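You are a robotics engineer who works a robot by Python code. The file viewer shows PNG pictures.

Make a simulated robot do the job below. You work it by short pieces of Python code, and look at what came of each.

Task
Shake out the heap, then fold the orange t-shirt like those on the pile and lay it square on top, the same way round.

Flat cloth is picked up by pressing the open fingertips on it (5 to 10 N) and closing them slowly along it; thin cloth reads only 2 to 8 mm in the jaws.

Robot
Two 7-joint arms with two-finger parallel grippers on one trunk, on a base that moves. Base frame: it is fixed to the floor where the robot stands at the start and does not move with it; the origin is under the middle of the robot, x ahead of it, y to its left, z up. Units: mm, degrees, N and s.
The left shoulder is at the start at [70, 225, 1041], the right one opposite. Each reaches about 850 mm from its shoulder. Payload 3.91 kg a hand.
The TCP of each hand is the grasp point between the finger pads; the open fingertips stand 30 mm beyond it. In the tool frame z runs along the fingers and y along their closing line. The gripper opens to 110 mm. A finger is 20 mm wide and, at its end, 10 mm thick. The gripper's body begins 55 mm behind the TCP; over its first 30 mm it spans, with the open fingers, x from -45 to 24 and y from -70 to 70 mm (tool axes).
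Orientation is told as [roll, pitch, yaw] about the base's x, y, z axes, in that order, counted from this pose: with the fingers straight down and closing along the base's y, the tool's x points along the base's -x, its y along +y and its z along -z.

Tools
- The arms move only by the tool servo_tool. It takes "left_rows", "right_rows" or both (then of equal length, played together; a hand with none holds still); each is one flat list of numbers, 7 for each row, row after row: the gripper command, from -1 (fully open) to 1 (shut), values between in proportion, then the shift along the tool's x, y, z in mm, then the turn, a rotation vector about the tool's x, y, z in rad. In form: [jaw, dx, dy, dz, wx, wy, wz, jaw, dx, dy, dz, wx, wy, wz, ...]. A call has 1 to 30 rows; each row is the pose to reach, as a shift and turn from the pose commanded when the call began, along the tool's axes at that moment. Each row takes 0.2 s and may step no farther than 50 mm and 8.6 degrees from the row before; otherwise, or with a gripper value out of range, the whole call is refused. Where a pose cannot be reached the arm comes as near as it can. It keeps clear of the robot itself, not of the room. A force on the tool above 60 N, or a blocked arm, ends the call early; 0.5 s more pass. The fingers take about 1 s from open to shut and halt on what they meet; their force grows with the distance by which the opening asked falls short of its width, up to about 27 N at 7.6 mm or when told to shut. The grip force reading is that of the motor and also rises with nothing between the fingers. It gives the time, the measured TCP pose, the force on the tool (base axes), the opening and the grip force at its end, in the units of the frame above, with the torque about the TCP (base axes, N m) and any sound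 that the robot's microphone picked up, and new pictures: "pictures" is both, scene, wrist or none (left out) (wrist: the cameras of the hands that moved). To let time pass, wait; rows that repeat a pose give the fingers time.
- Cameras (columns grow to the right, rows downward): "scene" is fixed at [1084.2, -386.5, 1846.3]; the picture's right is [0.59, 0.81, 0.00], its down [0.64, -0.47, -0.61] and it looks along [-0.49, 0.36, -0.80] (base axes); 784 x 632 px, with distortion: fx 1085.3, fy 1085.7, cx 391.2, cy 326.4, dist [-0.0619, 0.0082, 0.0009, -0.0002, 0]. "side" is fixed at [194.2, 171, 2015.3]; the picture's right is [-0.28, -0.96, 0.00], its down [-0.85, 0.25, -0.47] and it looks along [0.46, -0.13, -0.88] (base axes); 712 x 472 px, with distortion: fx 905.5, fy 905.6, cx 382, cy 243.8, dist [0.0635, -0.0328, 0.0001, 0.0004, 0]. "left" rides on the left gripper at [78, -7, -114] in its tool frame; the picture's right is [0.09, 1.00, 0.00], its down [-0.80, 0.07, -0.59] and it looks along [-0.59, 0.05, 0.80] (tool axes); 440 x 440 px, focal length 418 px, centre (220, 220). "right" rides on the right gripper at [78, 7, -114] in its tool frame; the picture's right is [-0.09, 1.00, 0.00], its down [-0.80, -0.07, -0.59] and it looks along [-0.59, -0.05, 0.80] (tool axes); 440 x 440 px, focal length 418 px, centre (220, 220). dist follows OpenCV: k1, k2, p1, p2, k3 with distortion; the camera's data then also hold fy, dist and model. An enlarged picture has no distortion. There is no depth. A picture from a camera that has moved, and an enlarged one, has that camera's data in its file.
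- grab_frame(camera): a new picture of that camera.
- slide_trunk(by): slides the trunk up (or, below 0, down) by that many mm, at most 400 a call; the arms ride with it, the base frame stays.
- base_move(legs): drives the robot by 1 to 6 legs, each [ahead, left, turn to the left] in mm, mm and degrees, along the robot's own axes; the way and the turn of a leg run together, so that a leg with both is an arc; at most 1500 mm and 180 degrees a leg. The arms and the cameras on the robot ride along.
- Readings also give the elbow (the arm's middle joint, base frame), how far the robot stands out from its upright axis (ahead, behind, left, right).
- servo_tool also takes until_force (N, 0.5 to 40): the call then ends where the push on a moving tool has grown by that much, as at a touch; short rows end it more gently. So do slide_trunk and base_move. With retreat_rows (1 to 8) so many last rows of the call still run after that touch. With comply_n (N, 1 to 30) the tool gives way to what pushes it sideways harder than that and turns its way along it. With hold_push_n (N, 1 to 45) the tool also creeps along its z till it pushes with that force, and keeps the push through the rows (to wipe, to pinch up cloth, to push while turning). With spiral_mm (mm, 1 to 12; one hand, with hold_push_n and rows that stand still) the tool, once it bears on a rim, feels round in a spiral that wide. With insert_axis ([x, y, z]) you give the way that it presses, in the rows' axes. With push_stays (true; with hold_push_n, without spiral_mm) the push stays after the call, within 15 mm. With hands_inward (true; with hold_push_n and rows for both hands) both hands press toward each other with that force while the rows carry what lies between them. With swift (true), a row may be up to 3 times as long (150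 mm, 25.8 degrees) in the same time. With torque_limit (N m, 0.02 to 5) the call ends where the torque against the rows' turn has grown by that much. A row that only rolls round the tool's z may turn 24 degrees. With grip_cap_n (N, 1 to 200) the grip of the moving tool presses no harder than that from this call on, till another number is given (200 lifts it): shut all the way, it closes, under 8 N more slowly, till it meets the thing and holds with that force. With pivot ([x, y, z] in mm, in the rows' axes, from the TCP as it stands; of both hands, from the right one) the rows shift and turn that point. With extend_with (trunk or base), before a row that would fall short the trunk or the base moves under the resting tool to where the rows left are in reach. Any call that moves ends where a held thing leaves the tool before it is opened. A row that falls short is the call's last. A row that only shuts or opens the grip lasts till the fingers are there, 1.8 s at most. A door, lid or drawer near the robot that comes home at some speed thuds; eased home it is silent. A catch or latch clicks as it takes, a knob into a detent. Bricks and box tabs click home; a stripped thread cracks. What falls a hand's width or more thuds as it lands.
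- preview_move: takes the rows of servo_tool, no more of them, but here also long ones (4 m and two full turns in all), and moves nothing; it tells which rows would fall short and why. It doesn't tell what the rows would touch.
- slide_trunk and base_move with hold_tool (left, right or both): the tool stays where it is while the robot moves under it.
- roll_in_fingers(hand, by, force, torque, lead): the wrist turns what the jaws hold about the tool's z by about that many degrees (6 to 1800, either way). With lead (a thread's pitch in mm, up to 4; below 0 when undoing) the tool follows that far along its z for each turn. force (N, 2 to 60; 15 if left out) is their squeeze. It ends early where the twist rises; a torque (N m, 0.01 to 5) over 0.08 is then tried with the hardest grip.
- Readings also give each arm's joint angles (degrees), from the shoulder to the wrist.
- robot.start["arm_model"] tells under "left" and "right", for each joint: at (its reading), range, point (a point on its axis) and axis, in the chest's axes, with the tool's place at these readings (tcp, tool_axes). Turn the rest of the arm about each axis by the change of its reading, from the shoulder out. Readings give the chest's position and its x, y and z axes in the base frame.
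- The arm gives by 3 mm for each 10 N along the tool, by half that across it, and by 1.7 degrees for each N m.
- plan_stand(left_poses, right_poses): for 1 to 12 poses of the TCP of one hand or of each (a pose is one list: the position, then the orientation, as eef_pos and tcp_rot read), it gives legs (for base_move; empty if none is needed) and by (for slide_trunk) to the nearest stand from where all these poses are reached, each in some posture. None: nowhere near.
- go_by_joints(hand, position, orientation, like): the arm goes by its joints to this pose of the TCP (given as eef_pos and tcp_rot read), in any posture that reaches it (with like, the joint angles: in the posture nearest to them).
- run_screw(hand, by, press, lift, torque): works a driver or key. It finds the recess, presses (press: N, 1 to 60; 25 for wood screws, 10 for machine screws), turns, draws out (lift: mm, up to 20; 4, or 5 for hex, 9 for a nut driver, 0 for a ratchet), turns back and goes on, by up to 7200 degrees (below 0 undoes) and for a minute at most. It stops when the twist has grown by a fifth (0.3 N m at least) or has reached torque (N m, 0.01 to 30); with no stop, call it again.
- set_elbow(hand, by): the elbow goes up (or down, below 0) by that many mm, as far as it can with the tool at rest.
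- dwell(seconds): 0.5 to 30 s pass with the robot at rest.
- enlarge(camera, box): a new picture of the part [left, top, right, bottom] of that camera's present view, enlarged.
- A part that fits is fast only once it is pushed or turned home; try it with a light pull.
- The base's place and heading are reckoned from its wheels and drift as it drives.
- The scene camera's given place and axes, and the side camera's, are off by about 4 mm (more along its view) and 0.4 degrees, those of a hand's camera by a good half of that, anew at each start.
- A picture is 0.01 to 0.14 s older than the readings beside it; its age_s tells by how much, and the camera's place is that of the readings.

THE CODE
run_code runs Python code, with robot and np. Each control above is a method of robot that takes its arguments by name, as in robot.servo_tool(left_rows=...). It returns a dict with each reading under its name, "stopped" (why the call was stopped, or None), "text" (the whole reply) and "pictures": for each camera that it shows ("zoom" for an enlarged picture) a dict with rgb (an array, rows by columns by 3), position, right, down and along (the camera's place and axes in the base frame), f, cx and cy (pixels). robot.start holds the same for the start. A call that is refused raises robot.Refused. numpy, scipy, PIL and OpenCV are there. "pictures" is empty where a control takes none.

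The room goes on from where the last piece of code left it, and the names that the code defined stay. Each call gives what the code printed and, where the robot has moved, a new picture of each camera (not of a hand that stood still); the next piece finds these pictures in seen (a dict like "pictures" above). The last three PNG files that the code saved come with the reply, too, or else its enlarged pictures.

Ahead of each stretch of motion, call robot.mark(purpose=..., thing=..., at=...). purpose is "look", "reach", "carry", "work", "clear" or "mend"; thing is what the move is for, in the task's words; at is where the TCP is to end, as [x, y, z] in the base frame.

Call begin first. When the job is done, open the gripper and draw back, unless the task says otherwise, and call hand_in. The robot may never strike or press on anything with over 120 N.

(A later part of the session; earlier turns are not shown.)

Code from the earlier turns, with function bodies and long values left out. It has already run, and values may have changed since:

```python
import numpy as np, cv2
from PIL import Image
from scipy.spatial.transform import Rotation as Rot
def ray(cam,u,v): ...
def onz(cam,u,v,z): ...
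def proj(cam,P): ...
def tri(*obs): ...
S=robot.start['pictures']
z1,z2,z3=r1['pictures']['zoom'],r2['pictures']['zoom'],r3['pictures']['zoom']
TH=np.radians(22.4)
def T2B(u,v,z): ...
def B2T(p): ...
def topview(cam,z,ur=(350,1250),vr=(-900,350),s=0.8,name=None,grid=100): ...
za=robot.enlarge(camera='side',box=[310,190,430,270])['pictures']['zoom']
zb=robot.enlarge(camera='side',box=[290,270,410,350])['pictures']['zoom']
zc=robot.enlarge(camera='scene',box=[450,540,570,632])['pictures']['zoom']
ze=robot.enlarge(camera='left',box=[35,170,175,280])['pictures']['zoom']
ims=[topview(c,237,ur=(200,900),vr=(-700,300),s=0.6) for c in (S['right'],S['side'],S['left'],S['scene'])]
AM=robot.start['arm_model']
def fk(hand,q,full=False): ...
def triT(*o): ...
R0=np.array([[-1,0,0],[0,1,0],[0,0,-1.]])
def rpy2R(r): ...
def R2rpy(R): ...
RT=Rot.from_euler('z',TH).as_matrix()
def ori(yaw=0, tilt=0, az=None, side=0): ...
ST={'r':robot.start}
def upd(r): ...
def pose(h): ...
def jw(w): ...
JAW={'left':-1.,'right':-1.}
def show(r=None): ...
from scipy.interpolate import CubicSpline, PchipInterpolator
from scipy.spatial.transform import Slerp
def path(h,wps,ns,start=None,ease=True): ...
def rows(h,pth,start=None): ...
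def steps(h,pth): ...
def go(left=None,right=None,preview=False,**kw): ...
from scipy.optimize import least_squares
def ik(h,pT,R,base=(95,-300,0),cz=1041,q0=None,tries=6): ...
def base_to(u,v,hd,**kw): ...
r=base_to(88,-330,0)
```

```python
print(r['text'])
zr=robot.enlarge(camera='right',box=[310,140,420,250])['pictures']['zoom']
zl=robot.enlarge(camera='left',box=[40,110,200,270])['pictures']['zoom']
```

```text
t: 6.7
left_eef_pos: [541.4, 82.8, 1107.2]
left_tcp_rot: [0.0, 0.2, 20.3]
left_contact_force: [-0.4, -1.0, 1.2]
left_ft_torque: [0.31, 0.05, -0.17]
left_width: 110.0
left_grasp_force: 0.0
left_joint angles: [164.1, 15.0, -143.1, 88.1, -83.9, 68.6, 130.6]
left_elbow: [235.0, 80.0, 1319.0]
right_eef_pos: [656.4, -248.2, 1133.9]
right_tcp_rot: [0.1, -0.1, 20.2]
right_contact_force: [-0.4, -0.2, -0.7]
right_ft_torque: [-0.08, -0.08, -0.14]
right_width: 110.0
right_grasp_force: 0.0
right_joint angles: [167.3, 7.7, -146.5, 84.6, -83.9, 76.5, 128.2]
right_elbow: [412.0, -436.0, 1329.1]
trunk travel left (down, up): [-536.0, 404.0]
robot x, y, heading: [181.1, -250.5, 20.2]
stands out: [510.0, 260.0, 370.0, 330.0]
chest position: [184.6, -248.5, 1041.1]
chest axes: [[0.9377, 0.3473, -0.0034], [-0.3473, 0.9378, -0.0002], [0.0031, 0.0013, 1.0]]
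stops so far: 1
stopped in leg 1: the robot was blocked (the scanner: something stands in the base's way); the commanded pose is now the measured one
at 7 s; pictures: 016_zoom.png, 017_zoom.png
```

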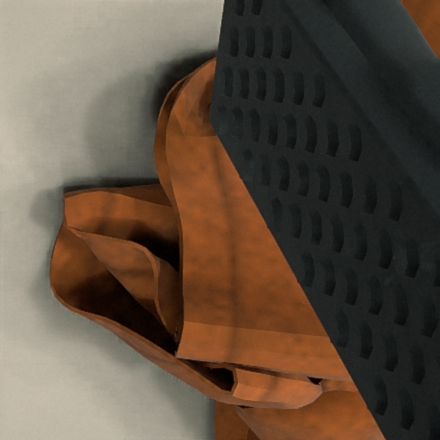

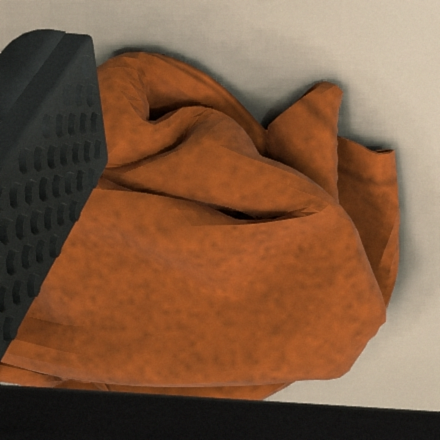

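```python
X1=tri((zb,345,430),(ze,252,177),(z3,315,103));X2=tri((zb,207,402),(ze,338,218))
print(B2T(X1[0]),X1[1],B2T(onz(zl,328,85,X1[0][2])));print(B2T(X2[0]),X2[1],B2T(onz(zl,395,152,X2[0][2])))
print('pleat',triT((za,455,152),(zr,233,370)),'tip',triT((za,640,252),(zr,65,226)),triT((za,652,285),(zr,63,194)), triT((za,505,165),(zr,178,355)))
print('near corner',triT((za,665,395),(zr,168,112),(zc,130,352)))
print('table corner by scene',B2T(onz(S['scene'],518,213,780)))
Lp=path('left',[((690,-338,905),ori(-12,8),jw(56))],[10])
go(left=Lp,preview=True);
```

```text
[ 662.  -187.9  798. ] [1.6, 1.5, 1.0] [ 660.6 -190.2  798. ]
[ 685.5 -162.6  805.6] [1.0, 1.0] [ 685.5 -162.8  805.6]
pleat (array([ 758. , -336.2,  866.5]), [1.9, 1.9]) tip (array([ 730.8, -374.4,  817.9]), [1.6, 1.6]) (array([ 724.6, -373.6,  809.8]), [1.4, 1.4]) (array([ 754.5, -348.8,  857.1]), [1.2, 1.2])
near corner (array([ 690.9, -349.1,  825.8]), [0.2, 0.9, 0.8])
table corner by scene [478.3 175.6 780. ]
[('left', (np.float64(43.5), np.float64(1.3)))]
every row is in reach
at 7 s; pictures: scene, side
```

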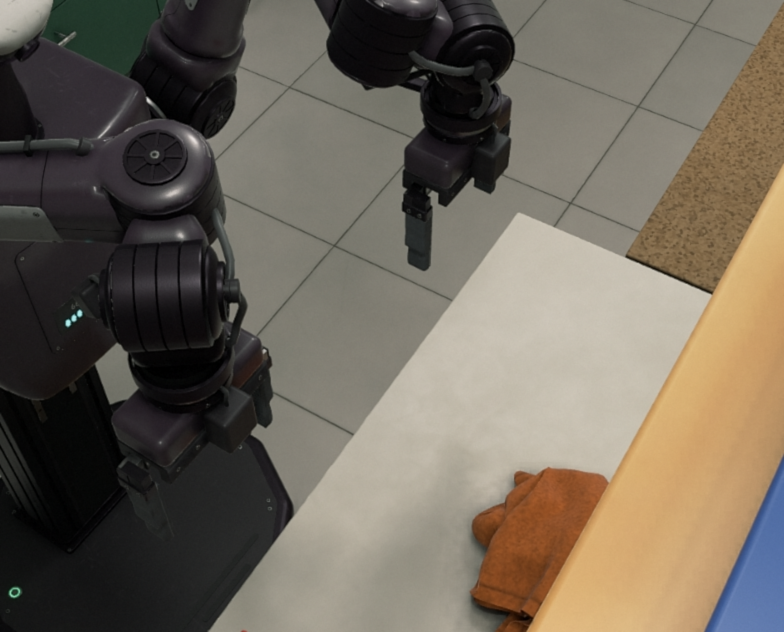

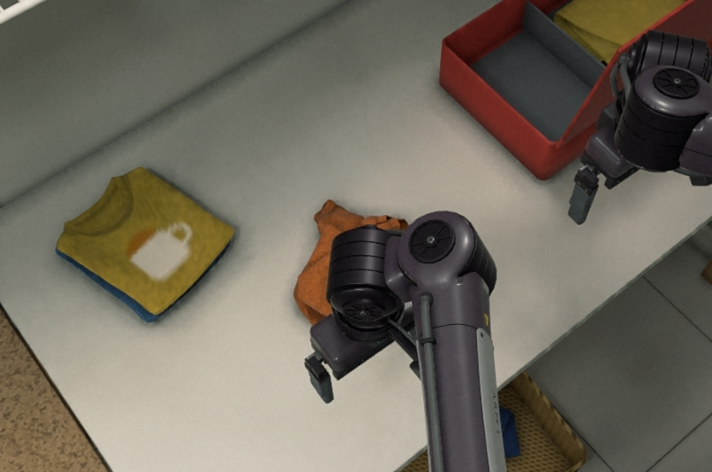

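```python
robot.mark(purpose='reach',thing='orange t-shirt hem corner',at=list(map(float,T2B(699,-342,815))))
Lp=path('left',[((675,-310,960),ori(-5,3),jw(62)),((696,-342,885),ori(-6,4),jw(56))],[7,3])
print(steps('left',Lp))
r=go(left=Lp)
```

```text
(np.float64(47.7), np.float64(0.6))
t 10.1 stopped None
  left T [ 695.1 -341.8  886.1] rot [0.0, -4.3, 16.6] F [1.4, -0.3, 0.3] w 55.4 g 0.1 q [117.7, -14.6, -136.7, 45.6, -64.5, 52.1, 149.2] elb [ 407.4 -176.6 1162. ]
  right T [ 512.2 -480.6 1133.8] rot [0.1, -0.1, 20.2] F [-0.4, -0.7, -0.9] w 110.0 g 0.1 q [167.5, 7.7, -146.5, 84.7, -84.0, 76.6, 128.1] elb [ 213.8 -559.7 1329. ]
at 10 s; pictures: scene, left, side
```

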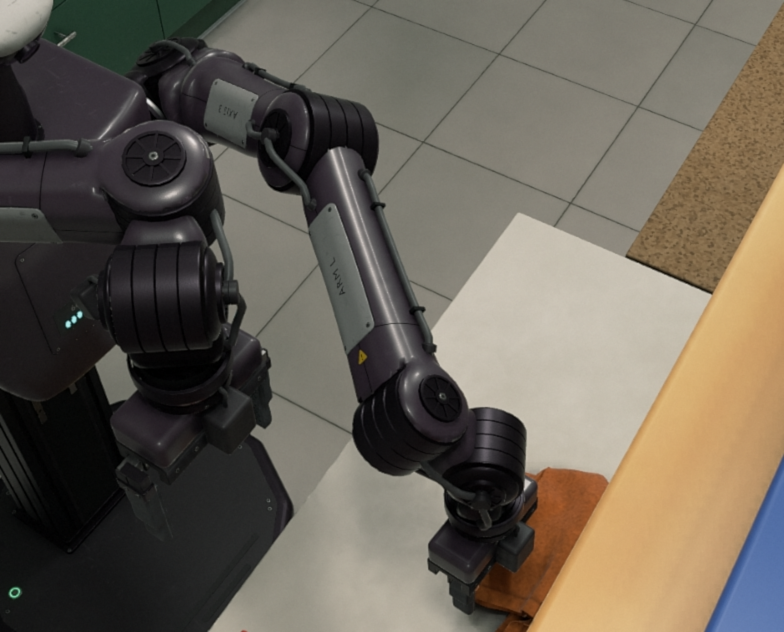

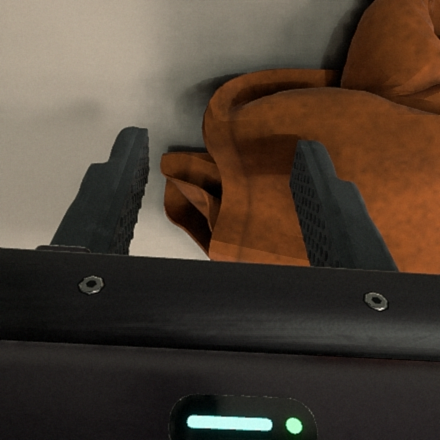

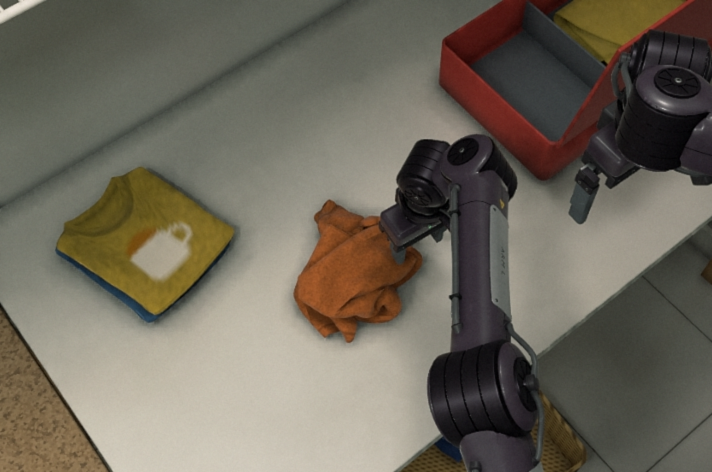

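```python
zl2=robot.enlarge(camera='left',box=[150,30,370,250])['pictures']['zoom']
print(triT((zl2,130,150),(zc,130,352),(za,665,395)))
for z in (810,825):
    print([B2T(onz(zl2,*p,z)) for p in [(108,190),(160,90),(360,80),(150,160),(300,118)]])
print(proj(zl2,[T2B(699,-342,z) for z in (785,800,820)]))
```

```text
(array([ 690.6, -347.7,  823.8]), [3.3, 1.4, 2.2])
[array([ 706.6, -350.4,  810. ]), array([ 682. , -337.8,  810. ]), array([ 680.2, -293.4,  810. ]), array([ 698.8, -340.1,  810. ]), array([ 688.8, -305.7,  810. ])]
[array([ 698.6, -349.5,  825. ]), array([ 676., -338.,  825.]), array([ 674.4, -297.2,  825. ]), array([ 691.5, -340.1,  825. ]), array([ 682.3, -308.5,  825. ])]
[[142.4 117. ]
 [142.2 142.2]
 [141.8 180.6]]
at 10 s; pictures: 022_zoom.png
```

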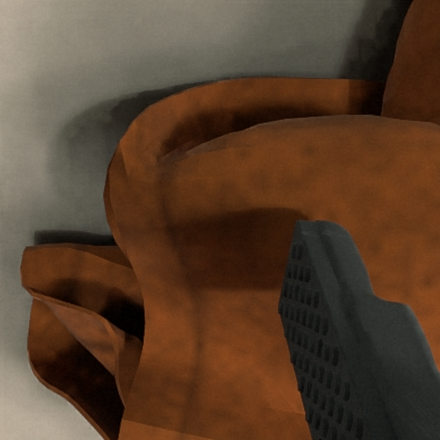

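```python
Lp=path('left',[((697,-342,835),ori(-6,2),None)],[3],ease=False)
r=go(left=Lp,pictures='none')
Lp=path('left',[((697,-342,803),None,None)],[8],ease=False)
r=go(left=Lp,until_force=6)
```

```text
t 11.1 stopped None
  left T [ 696.7 -342.2  838.1] rot [0.2, -2.2, 16.2] F [2.1, -0.7, 7.5] w 55.0 g 0.0 q [109.5, -16.7, -136.5, 38.5, -67.5, 49.8, 144.4] elb [ 418.5 -186.5 1122. ]
  right T [ 511.3 -480.9 1134.1] rot [0.1, -0.2, 20.2] F [-0.1, 0.1, -1.7] w 110.0 g 0.0 q [167.4, 7.8, -146.4, 84.7, -84.0, 76.4, 128.2] elb [ 214.4 -561.  1329. ]
t 12.1 stopped stopped in row 2 (left hand): the force on the tool changed by as much as was asked; the commanded pose now lies on the row's line, as far along as the tool got
  left T [ 697.2 -342.3  838.3] rot [0.5, -1.9, 16.3] F [1.7, -0.6, 4.3] w 55.0 g 0.1 q [109.3, -17.6, -137.8, 37.2, -67.8, 51.2, 144.0] elb [ 417.5 -191.6 1120. ]
  right T [ 511.9 -480.8 1134. ] rot [0.1, -0.1, 20.3] F [-0.1, -0.3, -1.0] w 110.0 g 0.1 q [167.4, 7.7, -146.5, 84.6, -84.0, 76.5, 128.1] elb [ 214.8 -560.1 1329. ]
at 12 s; pictures: scene, left, side
```

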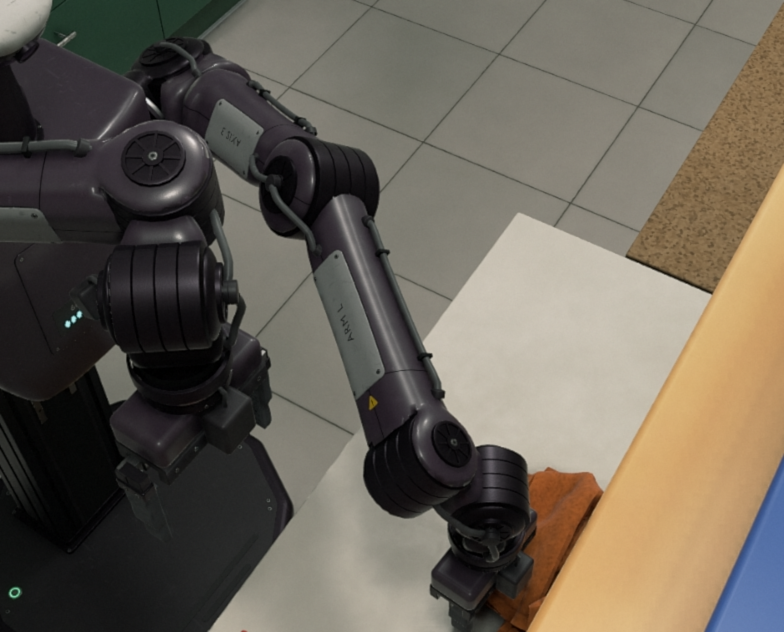

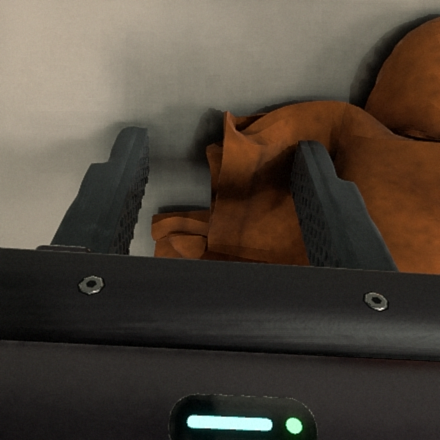

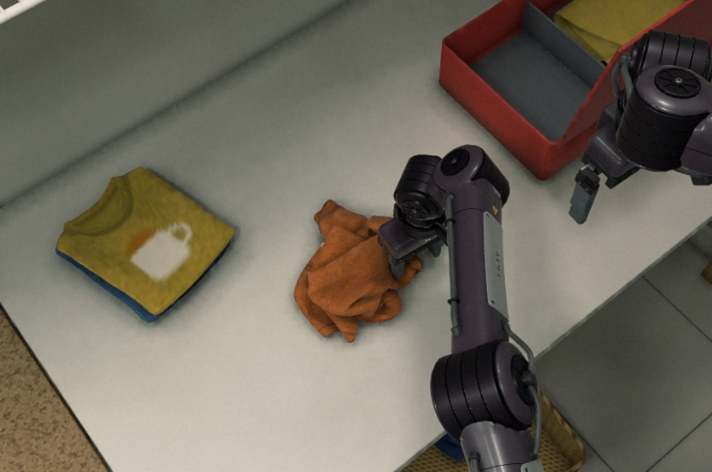

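```python
print(r['text'])
robot.mark(purpose='work',thing='orange t-shirt hem corner',at=list(map(float,pose('left')[0])))
Lp=path('left',[(None,None,1.0),(None,None,1.0)],[6,2],ease=False)
r=go(left=Lp,hold_push_n=5)
print(r['text'])
```

```text
t: 12.1
left_eef_pos: [775.0, -50.8, 838.3]
left_tcp_rot: [0.5, -1.9, 16.3]
left_contact_force: [1.7, -0.6, 4.3]
left_ft_torque: [0.35, 0.27, -0.14]
left_width: 55.0
left_grasp_force: 0.1
left_joint angles: [109.3, -17.6, -137.8, 37.2, -67.8, 51.2, 144.0]
left_elbow: [459.0, -18.0, 1120.0]
right_eef_pos: [656.5, -249.4, 1134.0]
right_tcp_rot: [0.1, -0.1, 20.3]
right_contact_force: [-0.1, -0.3, -1.0]
right_ft_torque: [-0.27, -0.06, -0.19]
right_width: 110.0
right_grasp_force: 0.1
right_joint angles: [167.4, 7.7, -146.5, 84.6, -84.0, 76.5, 128.1]
right_elbow: [412.0, -436.0, 1329.0]
left joints allow a turn about the tool's z of: [330.0, -30.0]
trunk travel left (down, up): [-536.0, 404.0]
robot x, y, heading: [181.1, -250.6, 20.2]
stands out: [670.0, 260.0, 290.0, 330.0]
chest position: [185.3, -249.5, 1040.9]
chest axes: [[0.9377, 0.3474, -0.0036], [-0.3474, 0.9377, 0.0009], [0.0037, 0.0004, 1.0]]
stops so far: 1
stopped in row 2 (left hand): the force on the tool changed by as much as was asked; the commanded pose now lies on the row's line, as far along as the tool got
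t 14.2 stopped None
  left T [ 698.  -341.4  838.7] rot [0.0, -1.9, 16.1] F [-0.4, 0.9, 5.3] w 5.9 g 17.5 q [109.1, -17.2, -137.2, 37.0, -68.0, 50.9, 143.3] elb [ 418.3 -189.7 1120. ]
  right T [ 512.  -480.6 1133.9] rot [0.1, -0.1, 20.2] F [0.6, -0.8, -1.4] w 110.0 g 0.0 q [167.4, 7.8, -146.5, 84.7, -84.0, 76.5, 128.1] elb [ 214.8 -560.1 1329. ]
t: 14.2
left_eef_pos: [775.4, -49.7, 838.7]
left_tcp_rot: [0.0, -1.9, 16.1]
left_contact_force: [-0.4, 0.9, 5.3]
left_mean force: [0.42, 0.69, 5.08]
left_ft_torque: [0.51, 0.06, 0.05]
left_width: 5.9
left_grasp_force: 17.5
left_joint angles: [109.1, -17.2, -137.2, 37.0, -68.0, 50.9, 143.3]
left_elbow: [459.0, -16.0, 1120.0]
right_eef_pos: [656.5, -249.2, 1133.9]
right_tcp_rot: [0.1, -0.1, 20.2]
right_contact_force: [0.6, -0.8, -1.4]
right_mean force: [0.32, -0.49, -1.29]
right_ft_torque: [-0.07, 0.06, -0.1]
right_width: 110.0
right_grasp_force: 0.0
right_joint angles: [167.4, 7.8, -146.5, 84.7, -84.0, 76.5, 128.1]
right_elbow: [412.0, -436.0, 1329.0]
left joints allow a turn about the tool's z of: [330.0, -30.0]
trunk travel left (down, up): [-536.0, 404.0]
robot x, y, heading: [181.1, -250.6, 20.2]
stands out: [670.0, 260.0, 290.0, 330.0]
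chest position: [185.2, -249.3, 1040.9]
chest axes: [[0.9377, 0.3473, -0.0036], [-0.3473, 0.9377, 0.0006], [0.0036, 0.0007, 1.0]]
stops so far: 1
at 14 s; pictures: scene, left, side
```

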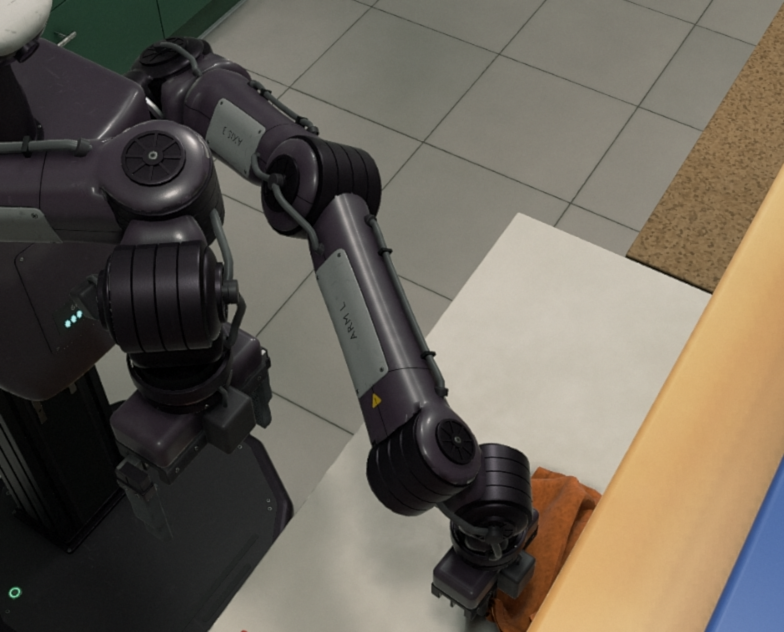

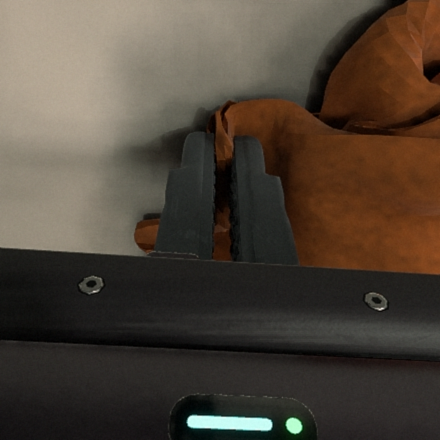

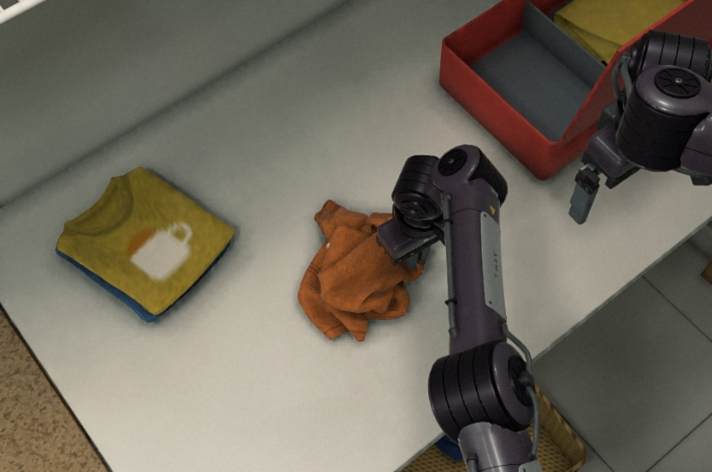

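```python
robot.mark(purpose='work',thing='orange t-shirt',at=list(map(float,T2B(660,-190,1030))))
Lp=path('left',[((690,-325,910),ori(-18,4),None),((660,-190,1030),ori(-65,10,az=0),None)],[3,7])
go(left=Lp,preview=True)
r=go(left=Lp,pictures='both')
```

```text
[('left', (np.float64(32.4), np.float64(6.8)))]
every row is in reach
t 17.4 stopped None
  left T [ 659.2 -190.8 1028.5] rot [9.1, -4.0, -42.6] F [1.4, 0.2, 0.1] w 4.7 g 27.0 q [143.3, 10.3, -135.7, 74.7, -68.6, 49.6, 83.4] elb [ 341.4  -45.5 1271. ]
  right T [ 512.4 -480.  1133.9] rot [0.1, -0.1, 20.2] F [-0.5, -0.7, -2.1] w 110.0 g 0.1 q [167.4, 7.7, -146.5, 84.6, -84.0, 76.6, 128.0] elb [ 214.8 -560.1 1329. ]
at 17 s; pictures: scene, left, side
```

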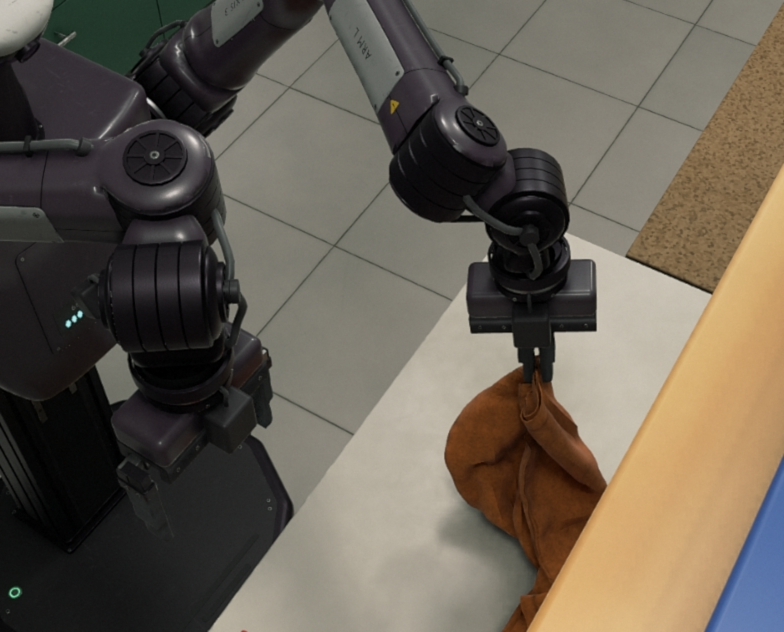

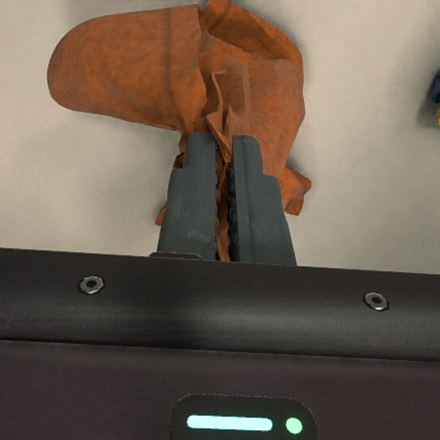

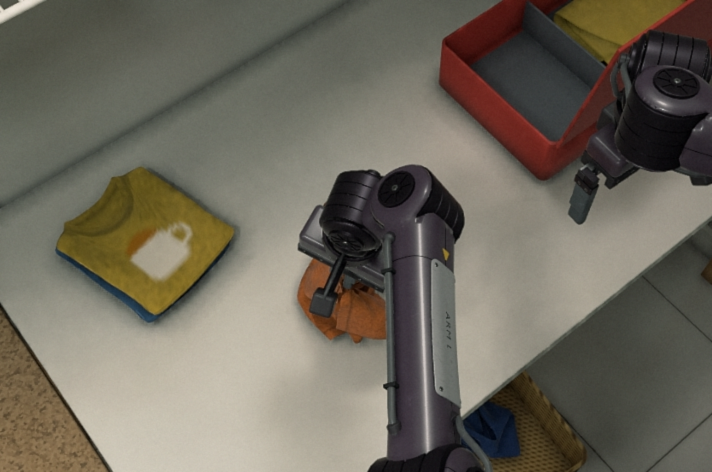

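```python
zs=robot.enlarge(camera='scene',box=[400,340,680,632])['pictures']['zoom']
zr=robot.enlarge(camera='right',box=[280,0,440,280])['pictures']['zoom']
zl=robot.enlarge(camera='left',box=[30,0,330,260])['pictures']['zoom']
```

```text
at 19 s; pictures: 031_zoom.png, 032_zoom.png, 033_zoom.png
```

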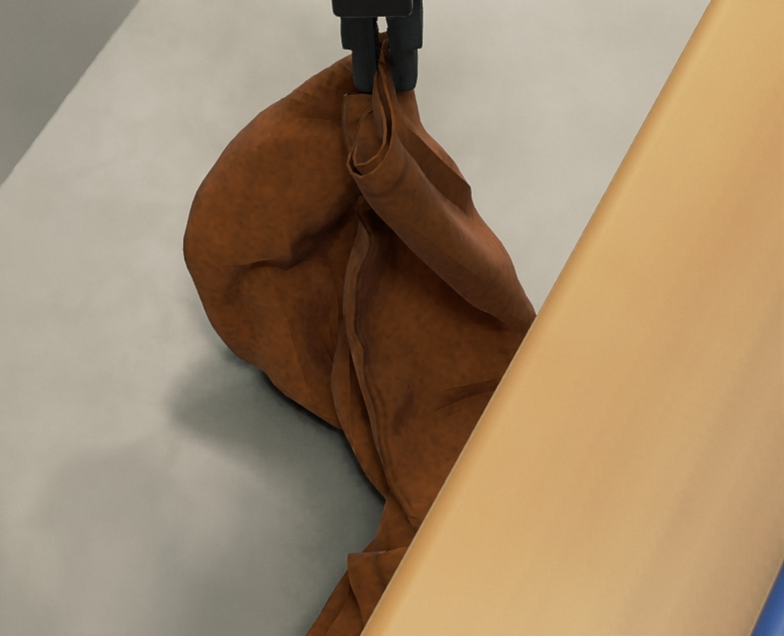

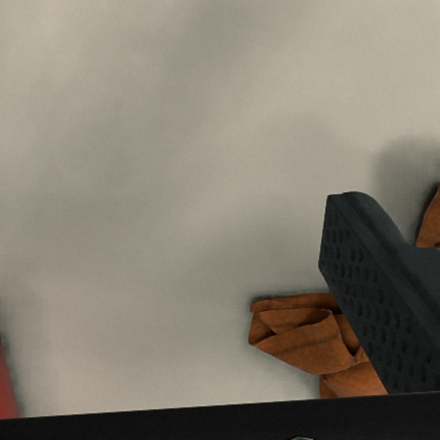

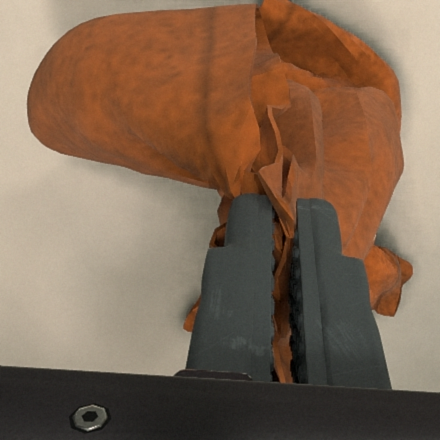

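```python
zs2=robot.enlarge(camera='scene',box=[470,350,590,460])['pictures']['zoom']
zd2=robot.enlarge(camera='side',box=[285,250,405,350])['pictures']['zoom']
zl3=robot.enlarge(camera='left',box=[150,0,310,160])['pictures']['zoom']
```

```text
at 19 s; pictures: 034_zoom.png, 035_zoom.png, 036_zoom.png
```

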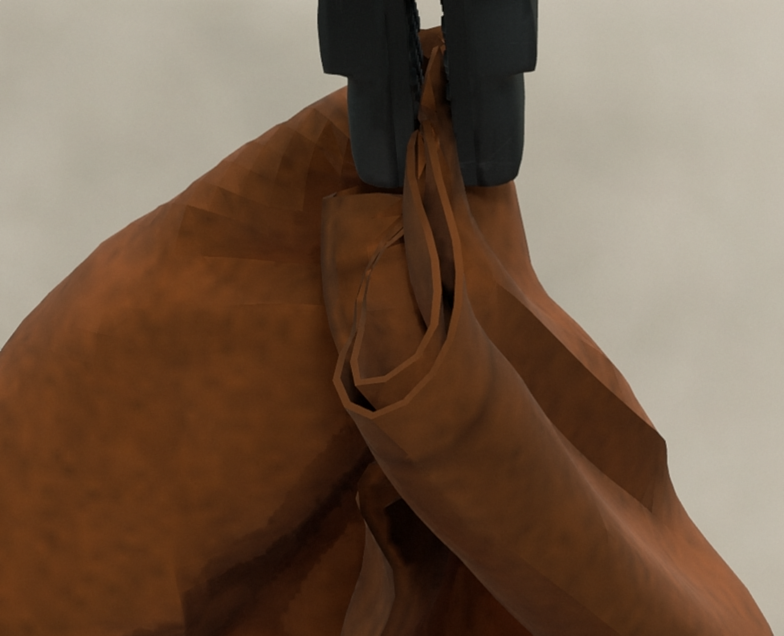

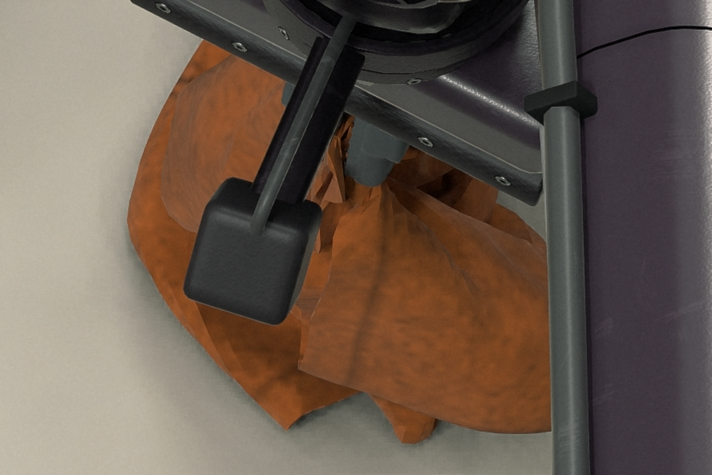

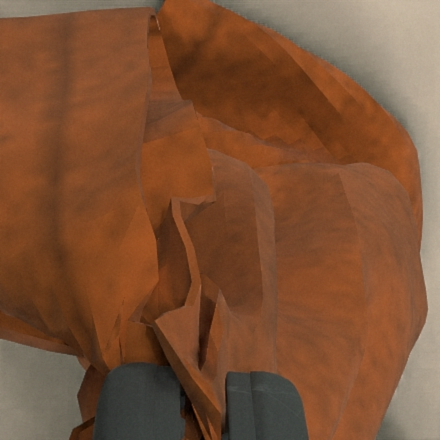

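```python
for z in (800,810,820): print([B2T(onz(zr,*p,z)) for p in [(252,303),(250,345),(325,312),(330,293),(350,368)]])
robot.mark(purpose='reach',thing='orange t-shirt other hem corner',at=list(map(float,T2B(735,-372,835))))
Rp=path('right',[((700,-400,975),ori(3,3),jw(66)),((730,-378,900),ori(5,4),jw(56))],[7,3])
go(right=Rp,preview=True)
r=go(right=Rp,pictures='both')
```

```text
[array([ 738.5, -378.6,  800. ]), array([ 781.1, -379.5,  800. ]), array([ 754.9, -319.1,  800. ]), array([ 736.7, -316.6,  800. ]), array([ 817.3, -292.6,  800. ])]
[array([ 731.7, -380.6,  810. ]), array([ 773.4, -381.6,  810. ]), array([ 747.7, -322.5,  810. ]), array([ 730. , -320.1,  810. ]), array([ 808.8, -296.5,  810. ])]
[array([ 725. , -382.7,  820. ]), array([ 765.7, -383.6,  820. ]), array([ 740.6, -325.8,  820. ]), array([ 723.3, -323.5,  820. ]), array([ 800.2, -300.5,  820. ])]
[('right', (np.float64(44.8), np.float64(0.9)))]
every row is in reach
t 21.1 stopped None
  left T [ 659.2 -190.  1028.4] rot [9.0, -4.0, -42.6] F [0.6, -0.3, -0.3] w 4.7 g 27.0 q [143.4, 10.6, -135.5, 75.2, -68.6, 49.3, 83.7] elb [ 340.3  -42.9 1272. ]
  right T [ 731.2 -377.1  900.2] rot [0.0, -3.9, 27.3] F [-0.4, -0.4, -1.6] w 56.2 g 0.0 q [116.5, -11.2, -145.4, 39.7, -63.3, 59.1, 137.5] elb [ 405.3 -467.8 1157. ]
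at 21 s; pictures: scene, right, side
```

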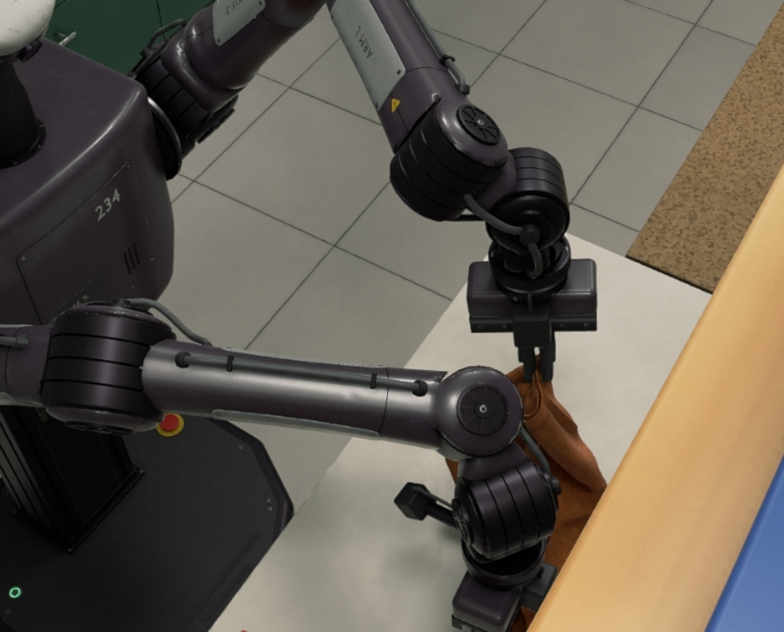

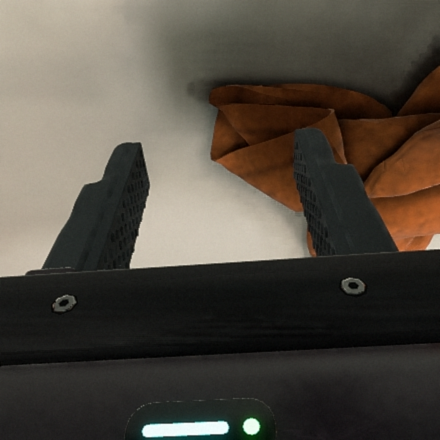

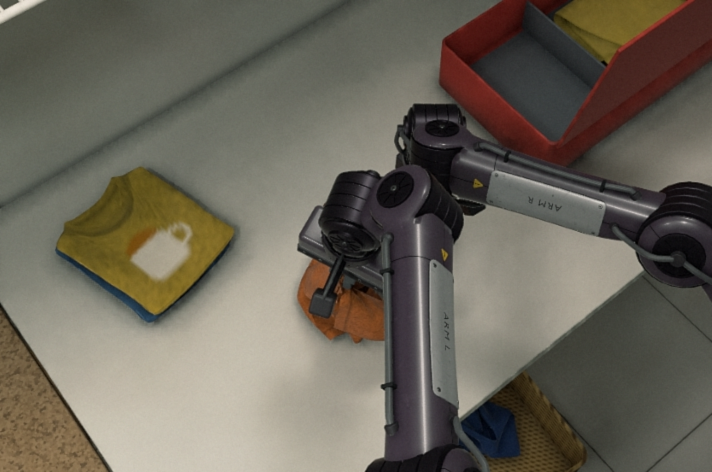

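```python
zr2=robot.enlarge(camera='right',box=[190,50,370,230])['pictures']['zoom']
print(zr2['f'],zr2['cx'],zr2['cy'])
R1=seen['right']
print(triT((R1,212,95),(zr,252,305)),triT((R1,212,158),(zr,250,343)),triT((R1,333,110),(zr,330,312)))
```

```text
1021.3 73.3 415.6
(array([ 734. , -380.4,  809.4]), [0.1, 0.1]) (array([ 771.4, -381.2,  809. ]), [0.6, 0.6]) (array([ 729.2, -327.1,  836.6]), [0.6, 0.6])
at 21 s; pictures: 040_zoom.png
```

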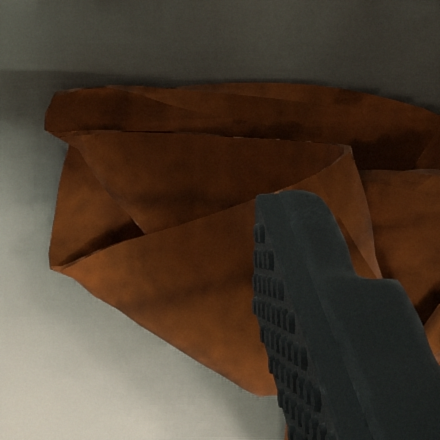

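```python
def pinch(hands,push=5,n=6,pictures='both'):
    a={h:path(h,[(None,None,1.0),(None,None,1.0)],[n,2],ease=False) for h in hands}
    return go(**a,hold_push_n=push,pictures=pictures)
Rp=path('right',[((737,-378,848),ori(3,0),jw(50))],[3],ease=False)
r=go(right=Rp,pictures='none')
Rp=path('right',[((737,-378,812),None,None)],[9],ease=False)
r=go(right=Rp,until_force=5,pictures='wrist')
Image.fromarray(r['pictures']['right']['rgb']).save('touch.png')
```

```text
t 22.9 stopped None
  left T [ 659.1 -190.2 1028.4] rot [9.0, -4.0, -42.6] F [0.2, 0.2, -0.4] w 4.7 g 27.0 q [143.4, 10.5, -135.5, 75.1, -68.6, 49.3, 83.7] elb [ 340.9  -44.2 1272. ]
  right T [ 728.4 -377.5  883.6] rot [0.1, -2.8, 26.9] F [-0.2, -0.2, -0.9] w 53.4 g 0.0 q [112.3, -12.1, -142.8, 34.4, -70.0, 57.1, 131.4] elb [ 411.7 -462.8 1137. ]
t 25.9 stopped stopped in row 8 (right hand): the force on the tool changed by as much as was asked; the commanded pose now lies on the row's line, as far along as the tool got
  left T [ 659.2 -190.1 1028.2] rot [9.0, -4.0, -42.6] F [1.0, -0.6, -0.6] w 4.7 g 27.1 q [143.4, 10.5, -135.6, 75.1, -68.6, 49.3, 83.6] elb [ 340.9  -44.2 1272. ]
  right T [ 734.8 -377.5  833.4] rot [0.1, -2.7, 27.0] F [1.0, -0.8, -0.4] w 50.3 g 0.0 q [106.2, -12.0, -141.6, 32.1, -67.2, 52.5, 132.6] elb [ 420.2 -463.1 1108. ]
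at 26 s; pictures: scene, right, side, touch.png
```

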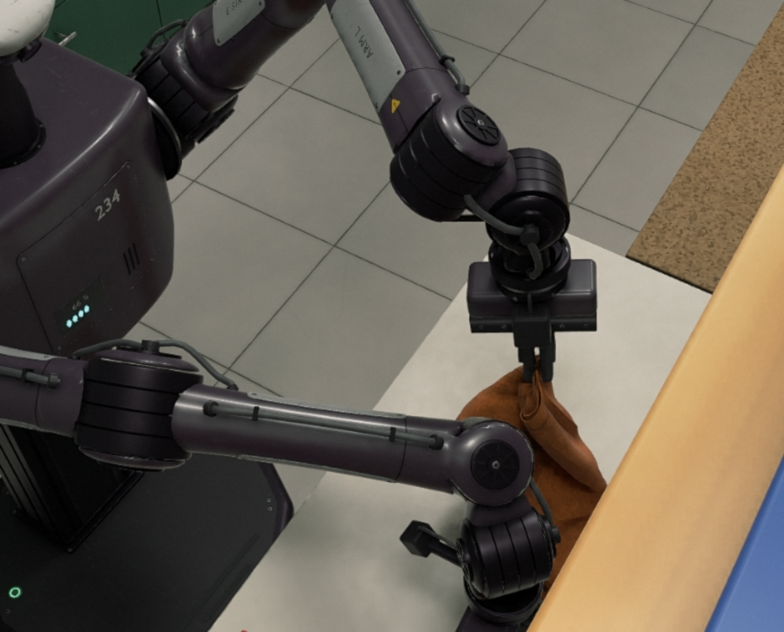

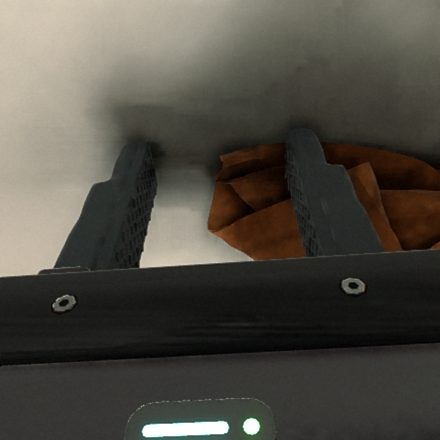

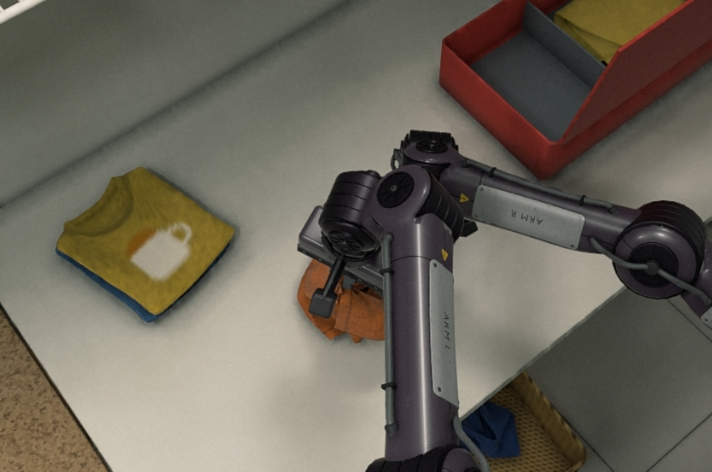

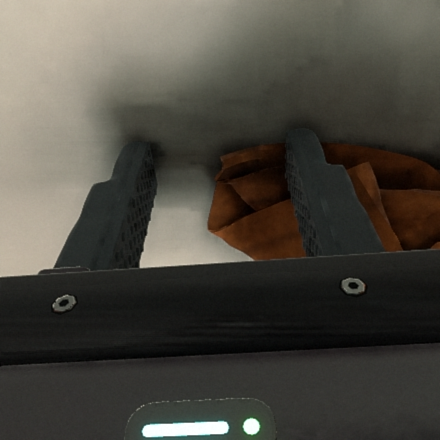

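```python
print(r['text'][-500:])
robot.mark(purpose='work',thing='orange t-shirt other hem corner',at=list(map(float,pose('right')[0])))
Rp=path('right',[(None,None,None),(None,None,1.0),(None,None,1.0)],[2,6,2],ease=False)
r=go(right=Rp,hold_push_n=6,pictures='wrist')
print(r['text'][-500:])
```

```text
ight joints allow a turn about the tool's z of: [50.0, -310.0]
trunk travel left (down, up): [-537.0, 403.0]
robot x, y, heading: [181.1, -250.6, 20.2]
stands out: [710.0, 260.0, 340.0, 290.0]
chest position: [186.1, -247.6, 1041.4]
chest axes: [[0.9378, 0.3473, -0.005], [-0.3473, 0.9378, -0.0005], [0.0045, 0.0022, 1.0]]
stops so far: 1
stopped in row 8 (right hand): the force on the tool changed by as much as was asked; the commanded pose now lies on the row's line, as far along as the tool got
t 29.6 stopped None
  left T [ 658.8 -189.9 1028.5] rot [9.1, -4.0, -42.6] F [0.0, 0.0, -0.3] w 4.7 g 26.9 q [143.3, 10.4, -135.6, 75.0, -68.5, 49.4, 83.6] elb [ 340.9  -44.2 1272. ]
  right T [ 735.  -377.2  832.5] rot [0.4, -2.8, 26.9] F [-1.1, -0.9, 5.8] w 3.1 g 26.8 q [105.7, -12.0, -141.4, 31.5, -67.2, 52.4, 132.3] elb [ 421.2 -463.5 1105. ]
-0.13, -0.11]
right_width: 3.1
right_grasp_force: 26.8
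right_joint angles: [105.7, -12.0, -141.4, 31.5, -67.2, 52.4, 132.3]
right_elbow: [566.0, -268.0, 1105.0]
right joints allow a turn about the tool's z of: [50.0, -310.0]
trunk travel left (down, up): [-537.0, 403.0]
robot x, y, heading: [181.1, -250.6, 20.2]
stands out: [710.0, 260.0, 340.0, 290.0]
chest position: [185.1, -247.8, 1041.5]
chest axes: [[0.9377, 0.3473, -0.004], [-0.3473, 0.9377, -0.0007], [0.0035, 0.0021, 1.0]]
stops so far: 1
at 30 s; pictures: scene, right, side
```

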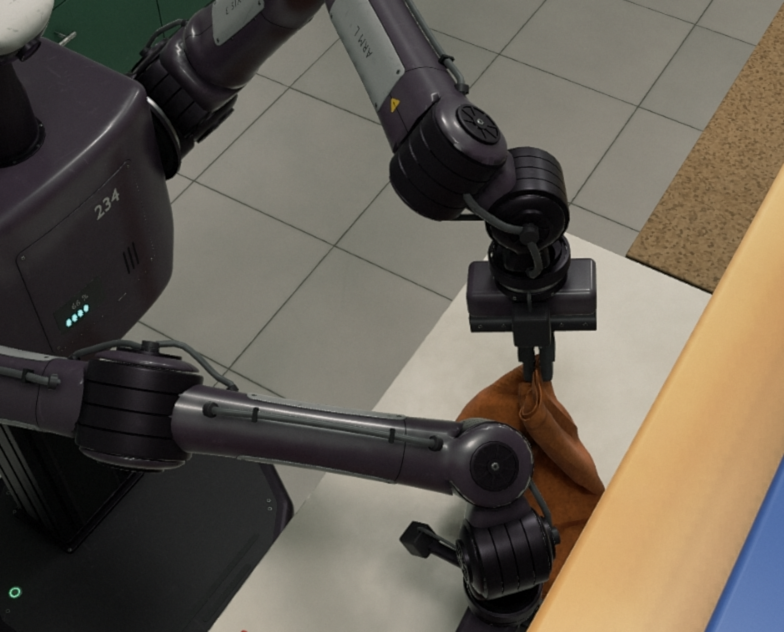

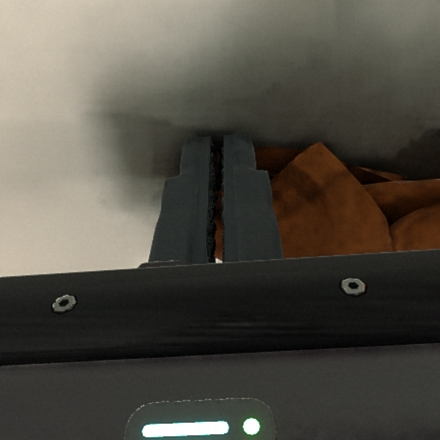

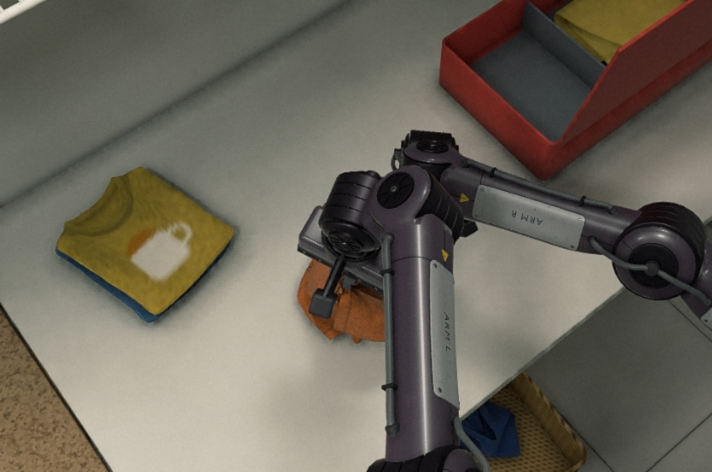

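```python
robot.mark(purpose='work',thing='orange t-shirt',at=list(map(float,T2B(660,-310,1320))))
Lp=path('left',[((655,-183,1060),ori(-72,18,az=0),None),((650,-175,1160),ori(-85,40,az=0),None),((660,-175,1320),ori(-90,62,az=0),None)],[5,6,6])
Rp=path('right',[((712,-400,935),ori(32,16,az=0),None),((665,-437,1140),ori(68,40,az=0),None),((660,-445,1320),ori(90,62,az=0),None)],[5,6,6])
print([round(np.linalg.norm(a[0]-b[0])) for a,b in zip(Lp,Rp)])
go(left=Lp,right=Rp,preview=True);
```

```text
[278, 272, 266, 261, 257, 254, 253, 255, 257, 261, 263, 265, 266, 267, 269, 269, 270]
[('left', (np.float64(33.3), np.float64(4.3))), ('right', (np.float64(38.9), np.float64(7.2)))]
every row is in reach
at 30 s; pictures: scene, side
```

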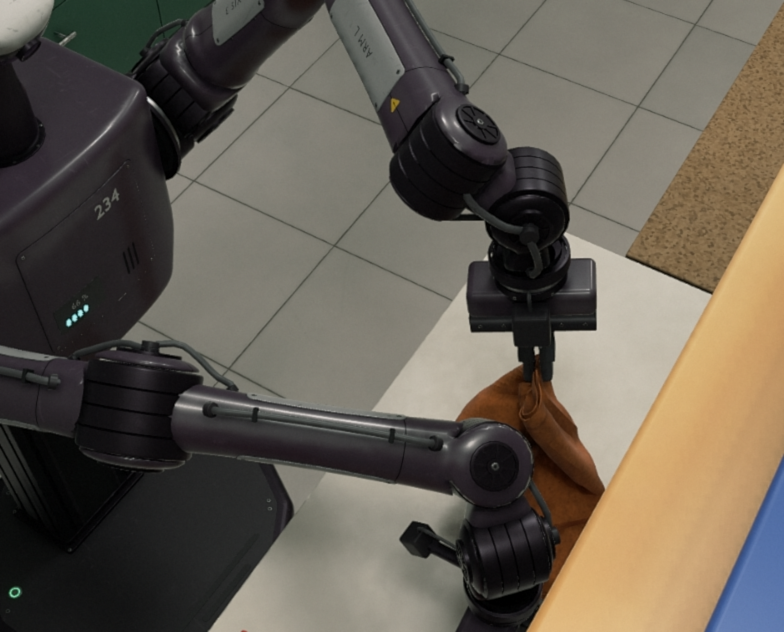

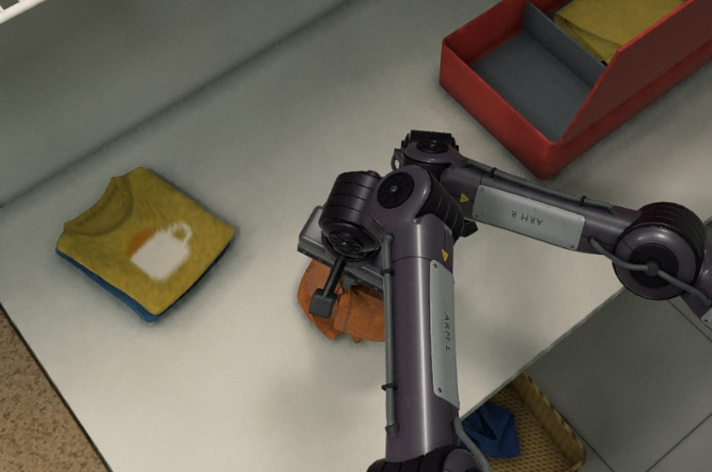

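```python
def tail(r):
    t=r['text']; i=t.find('chest axes'); print('   >>',t[t.find('\n',i)+1:].replace('\n',' | '))
r=go(left=Lp,right=Rp,pictures='both'); tail(r)
```

```text
t 34.1 stopped None
  left T [ 660.3 -176.2 1320. ] rot [61.9, -0.1, -67.5] F [0.7, 0.1, -0.5] w 4.7 g 27.2 q [162.2, 21.5, -117.9, 76.3, -70.0, 13.6, 56.0] elb [ 250.3   11.5 1310. ]
  right T [ 659.9 -444.1 1315.6] rot [-62.0, 0.0, 112.2] F [-0.4, 0.5, -1.1] w 3.1 g 27.1 q [160.0, 20.8, -116.4, 75.5, -67.4, 13.8, 54.9] elb [ 237.2 -621.2 1308. ]
   >> stops so far: 1
at 34 s; pictures: scene, right, left, side
```

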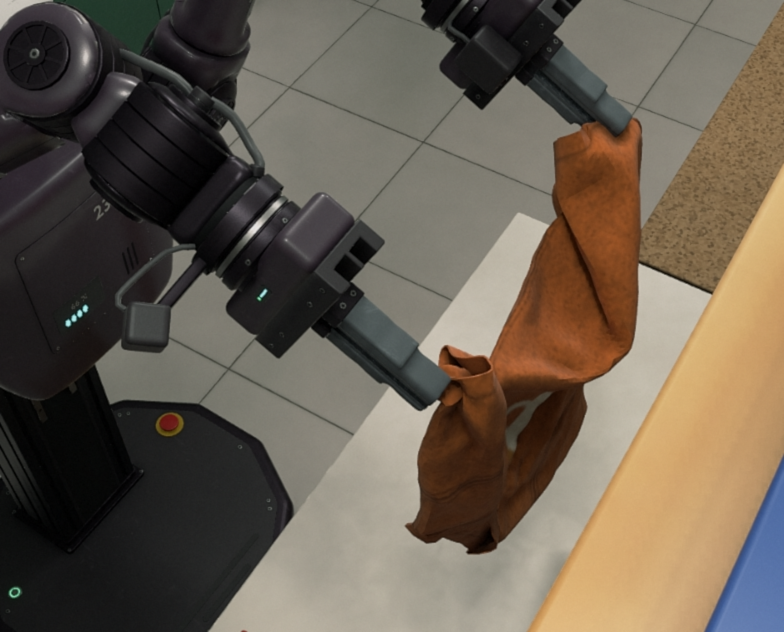

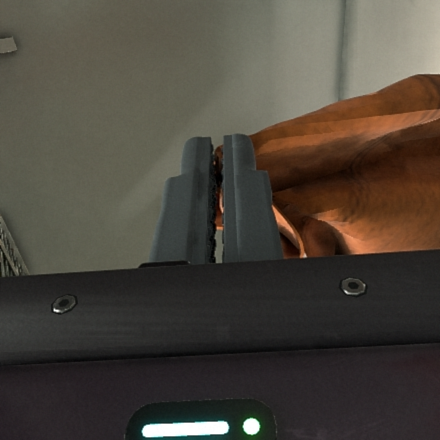

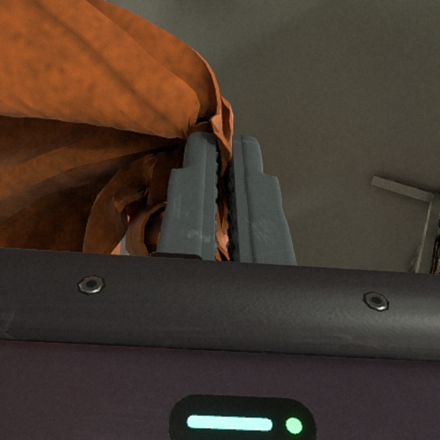

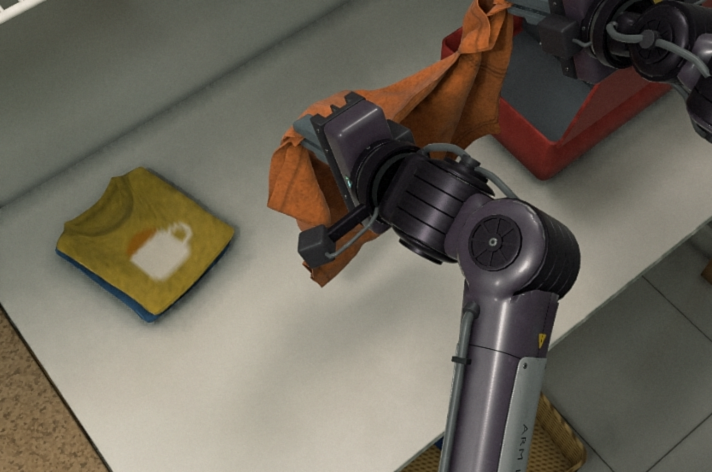

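```python
zs=robot.enlarge(camera='scene',box=[380,100,680,570])['pictures']['zoom']
zd=robot.enlarge(camera='side',box=[250,0,560,300])['pictures']['zoom']
zs2=robot.enlarge(camera='scene',box=[390,320,610,570])['pictures']['zoom']
```

```text
at 35 s; pictures: 050_zoom.png, 051_zoom.png, 052_zoom.png
```

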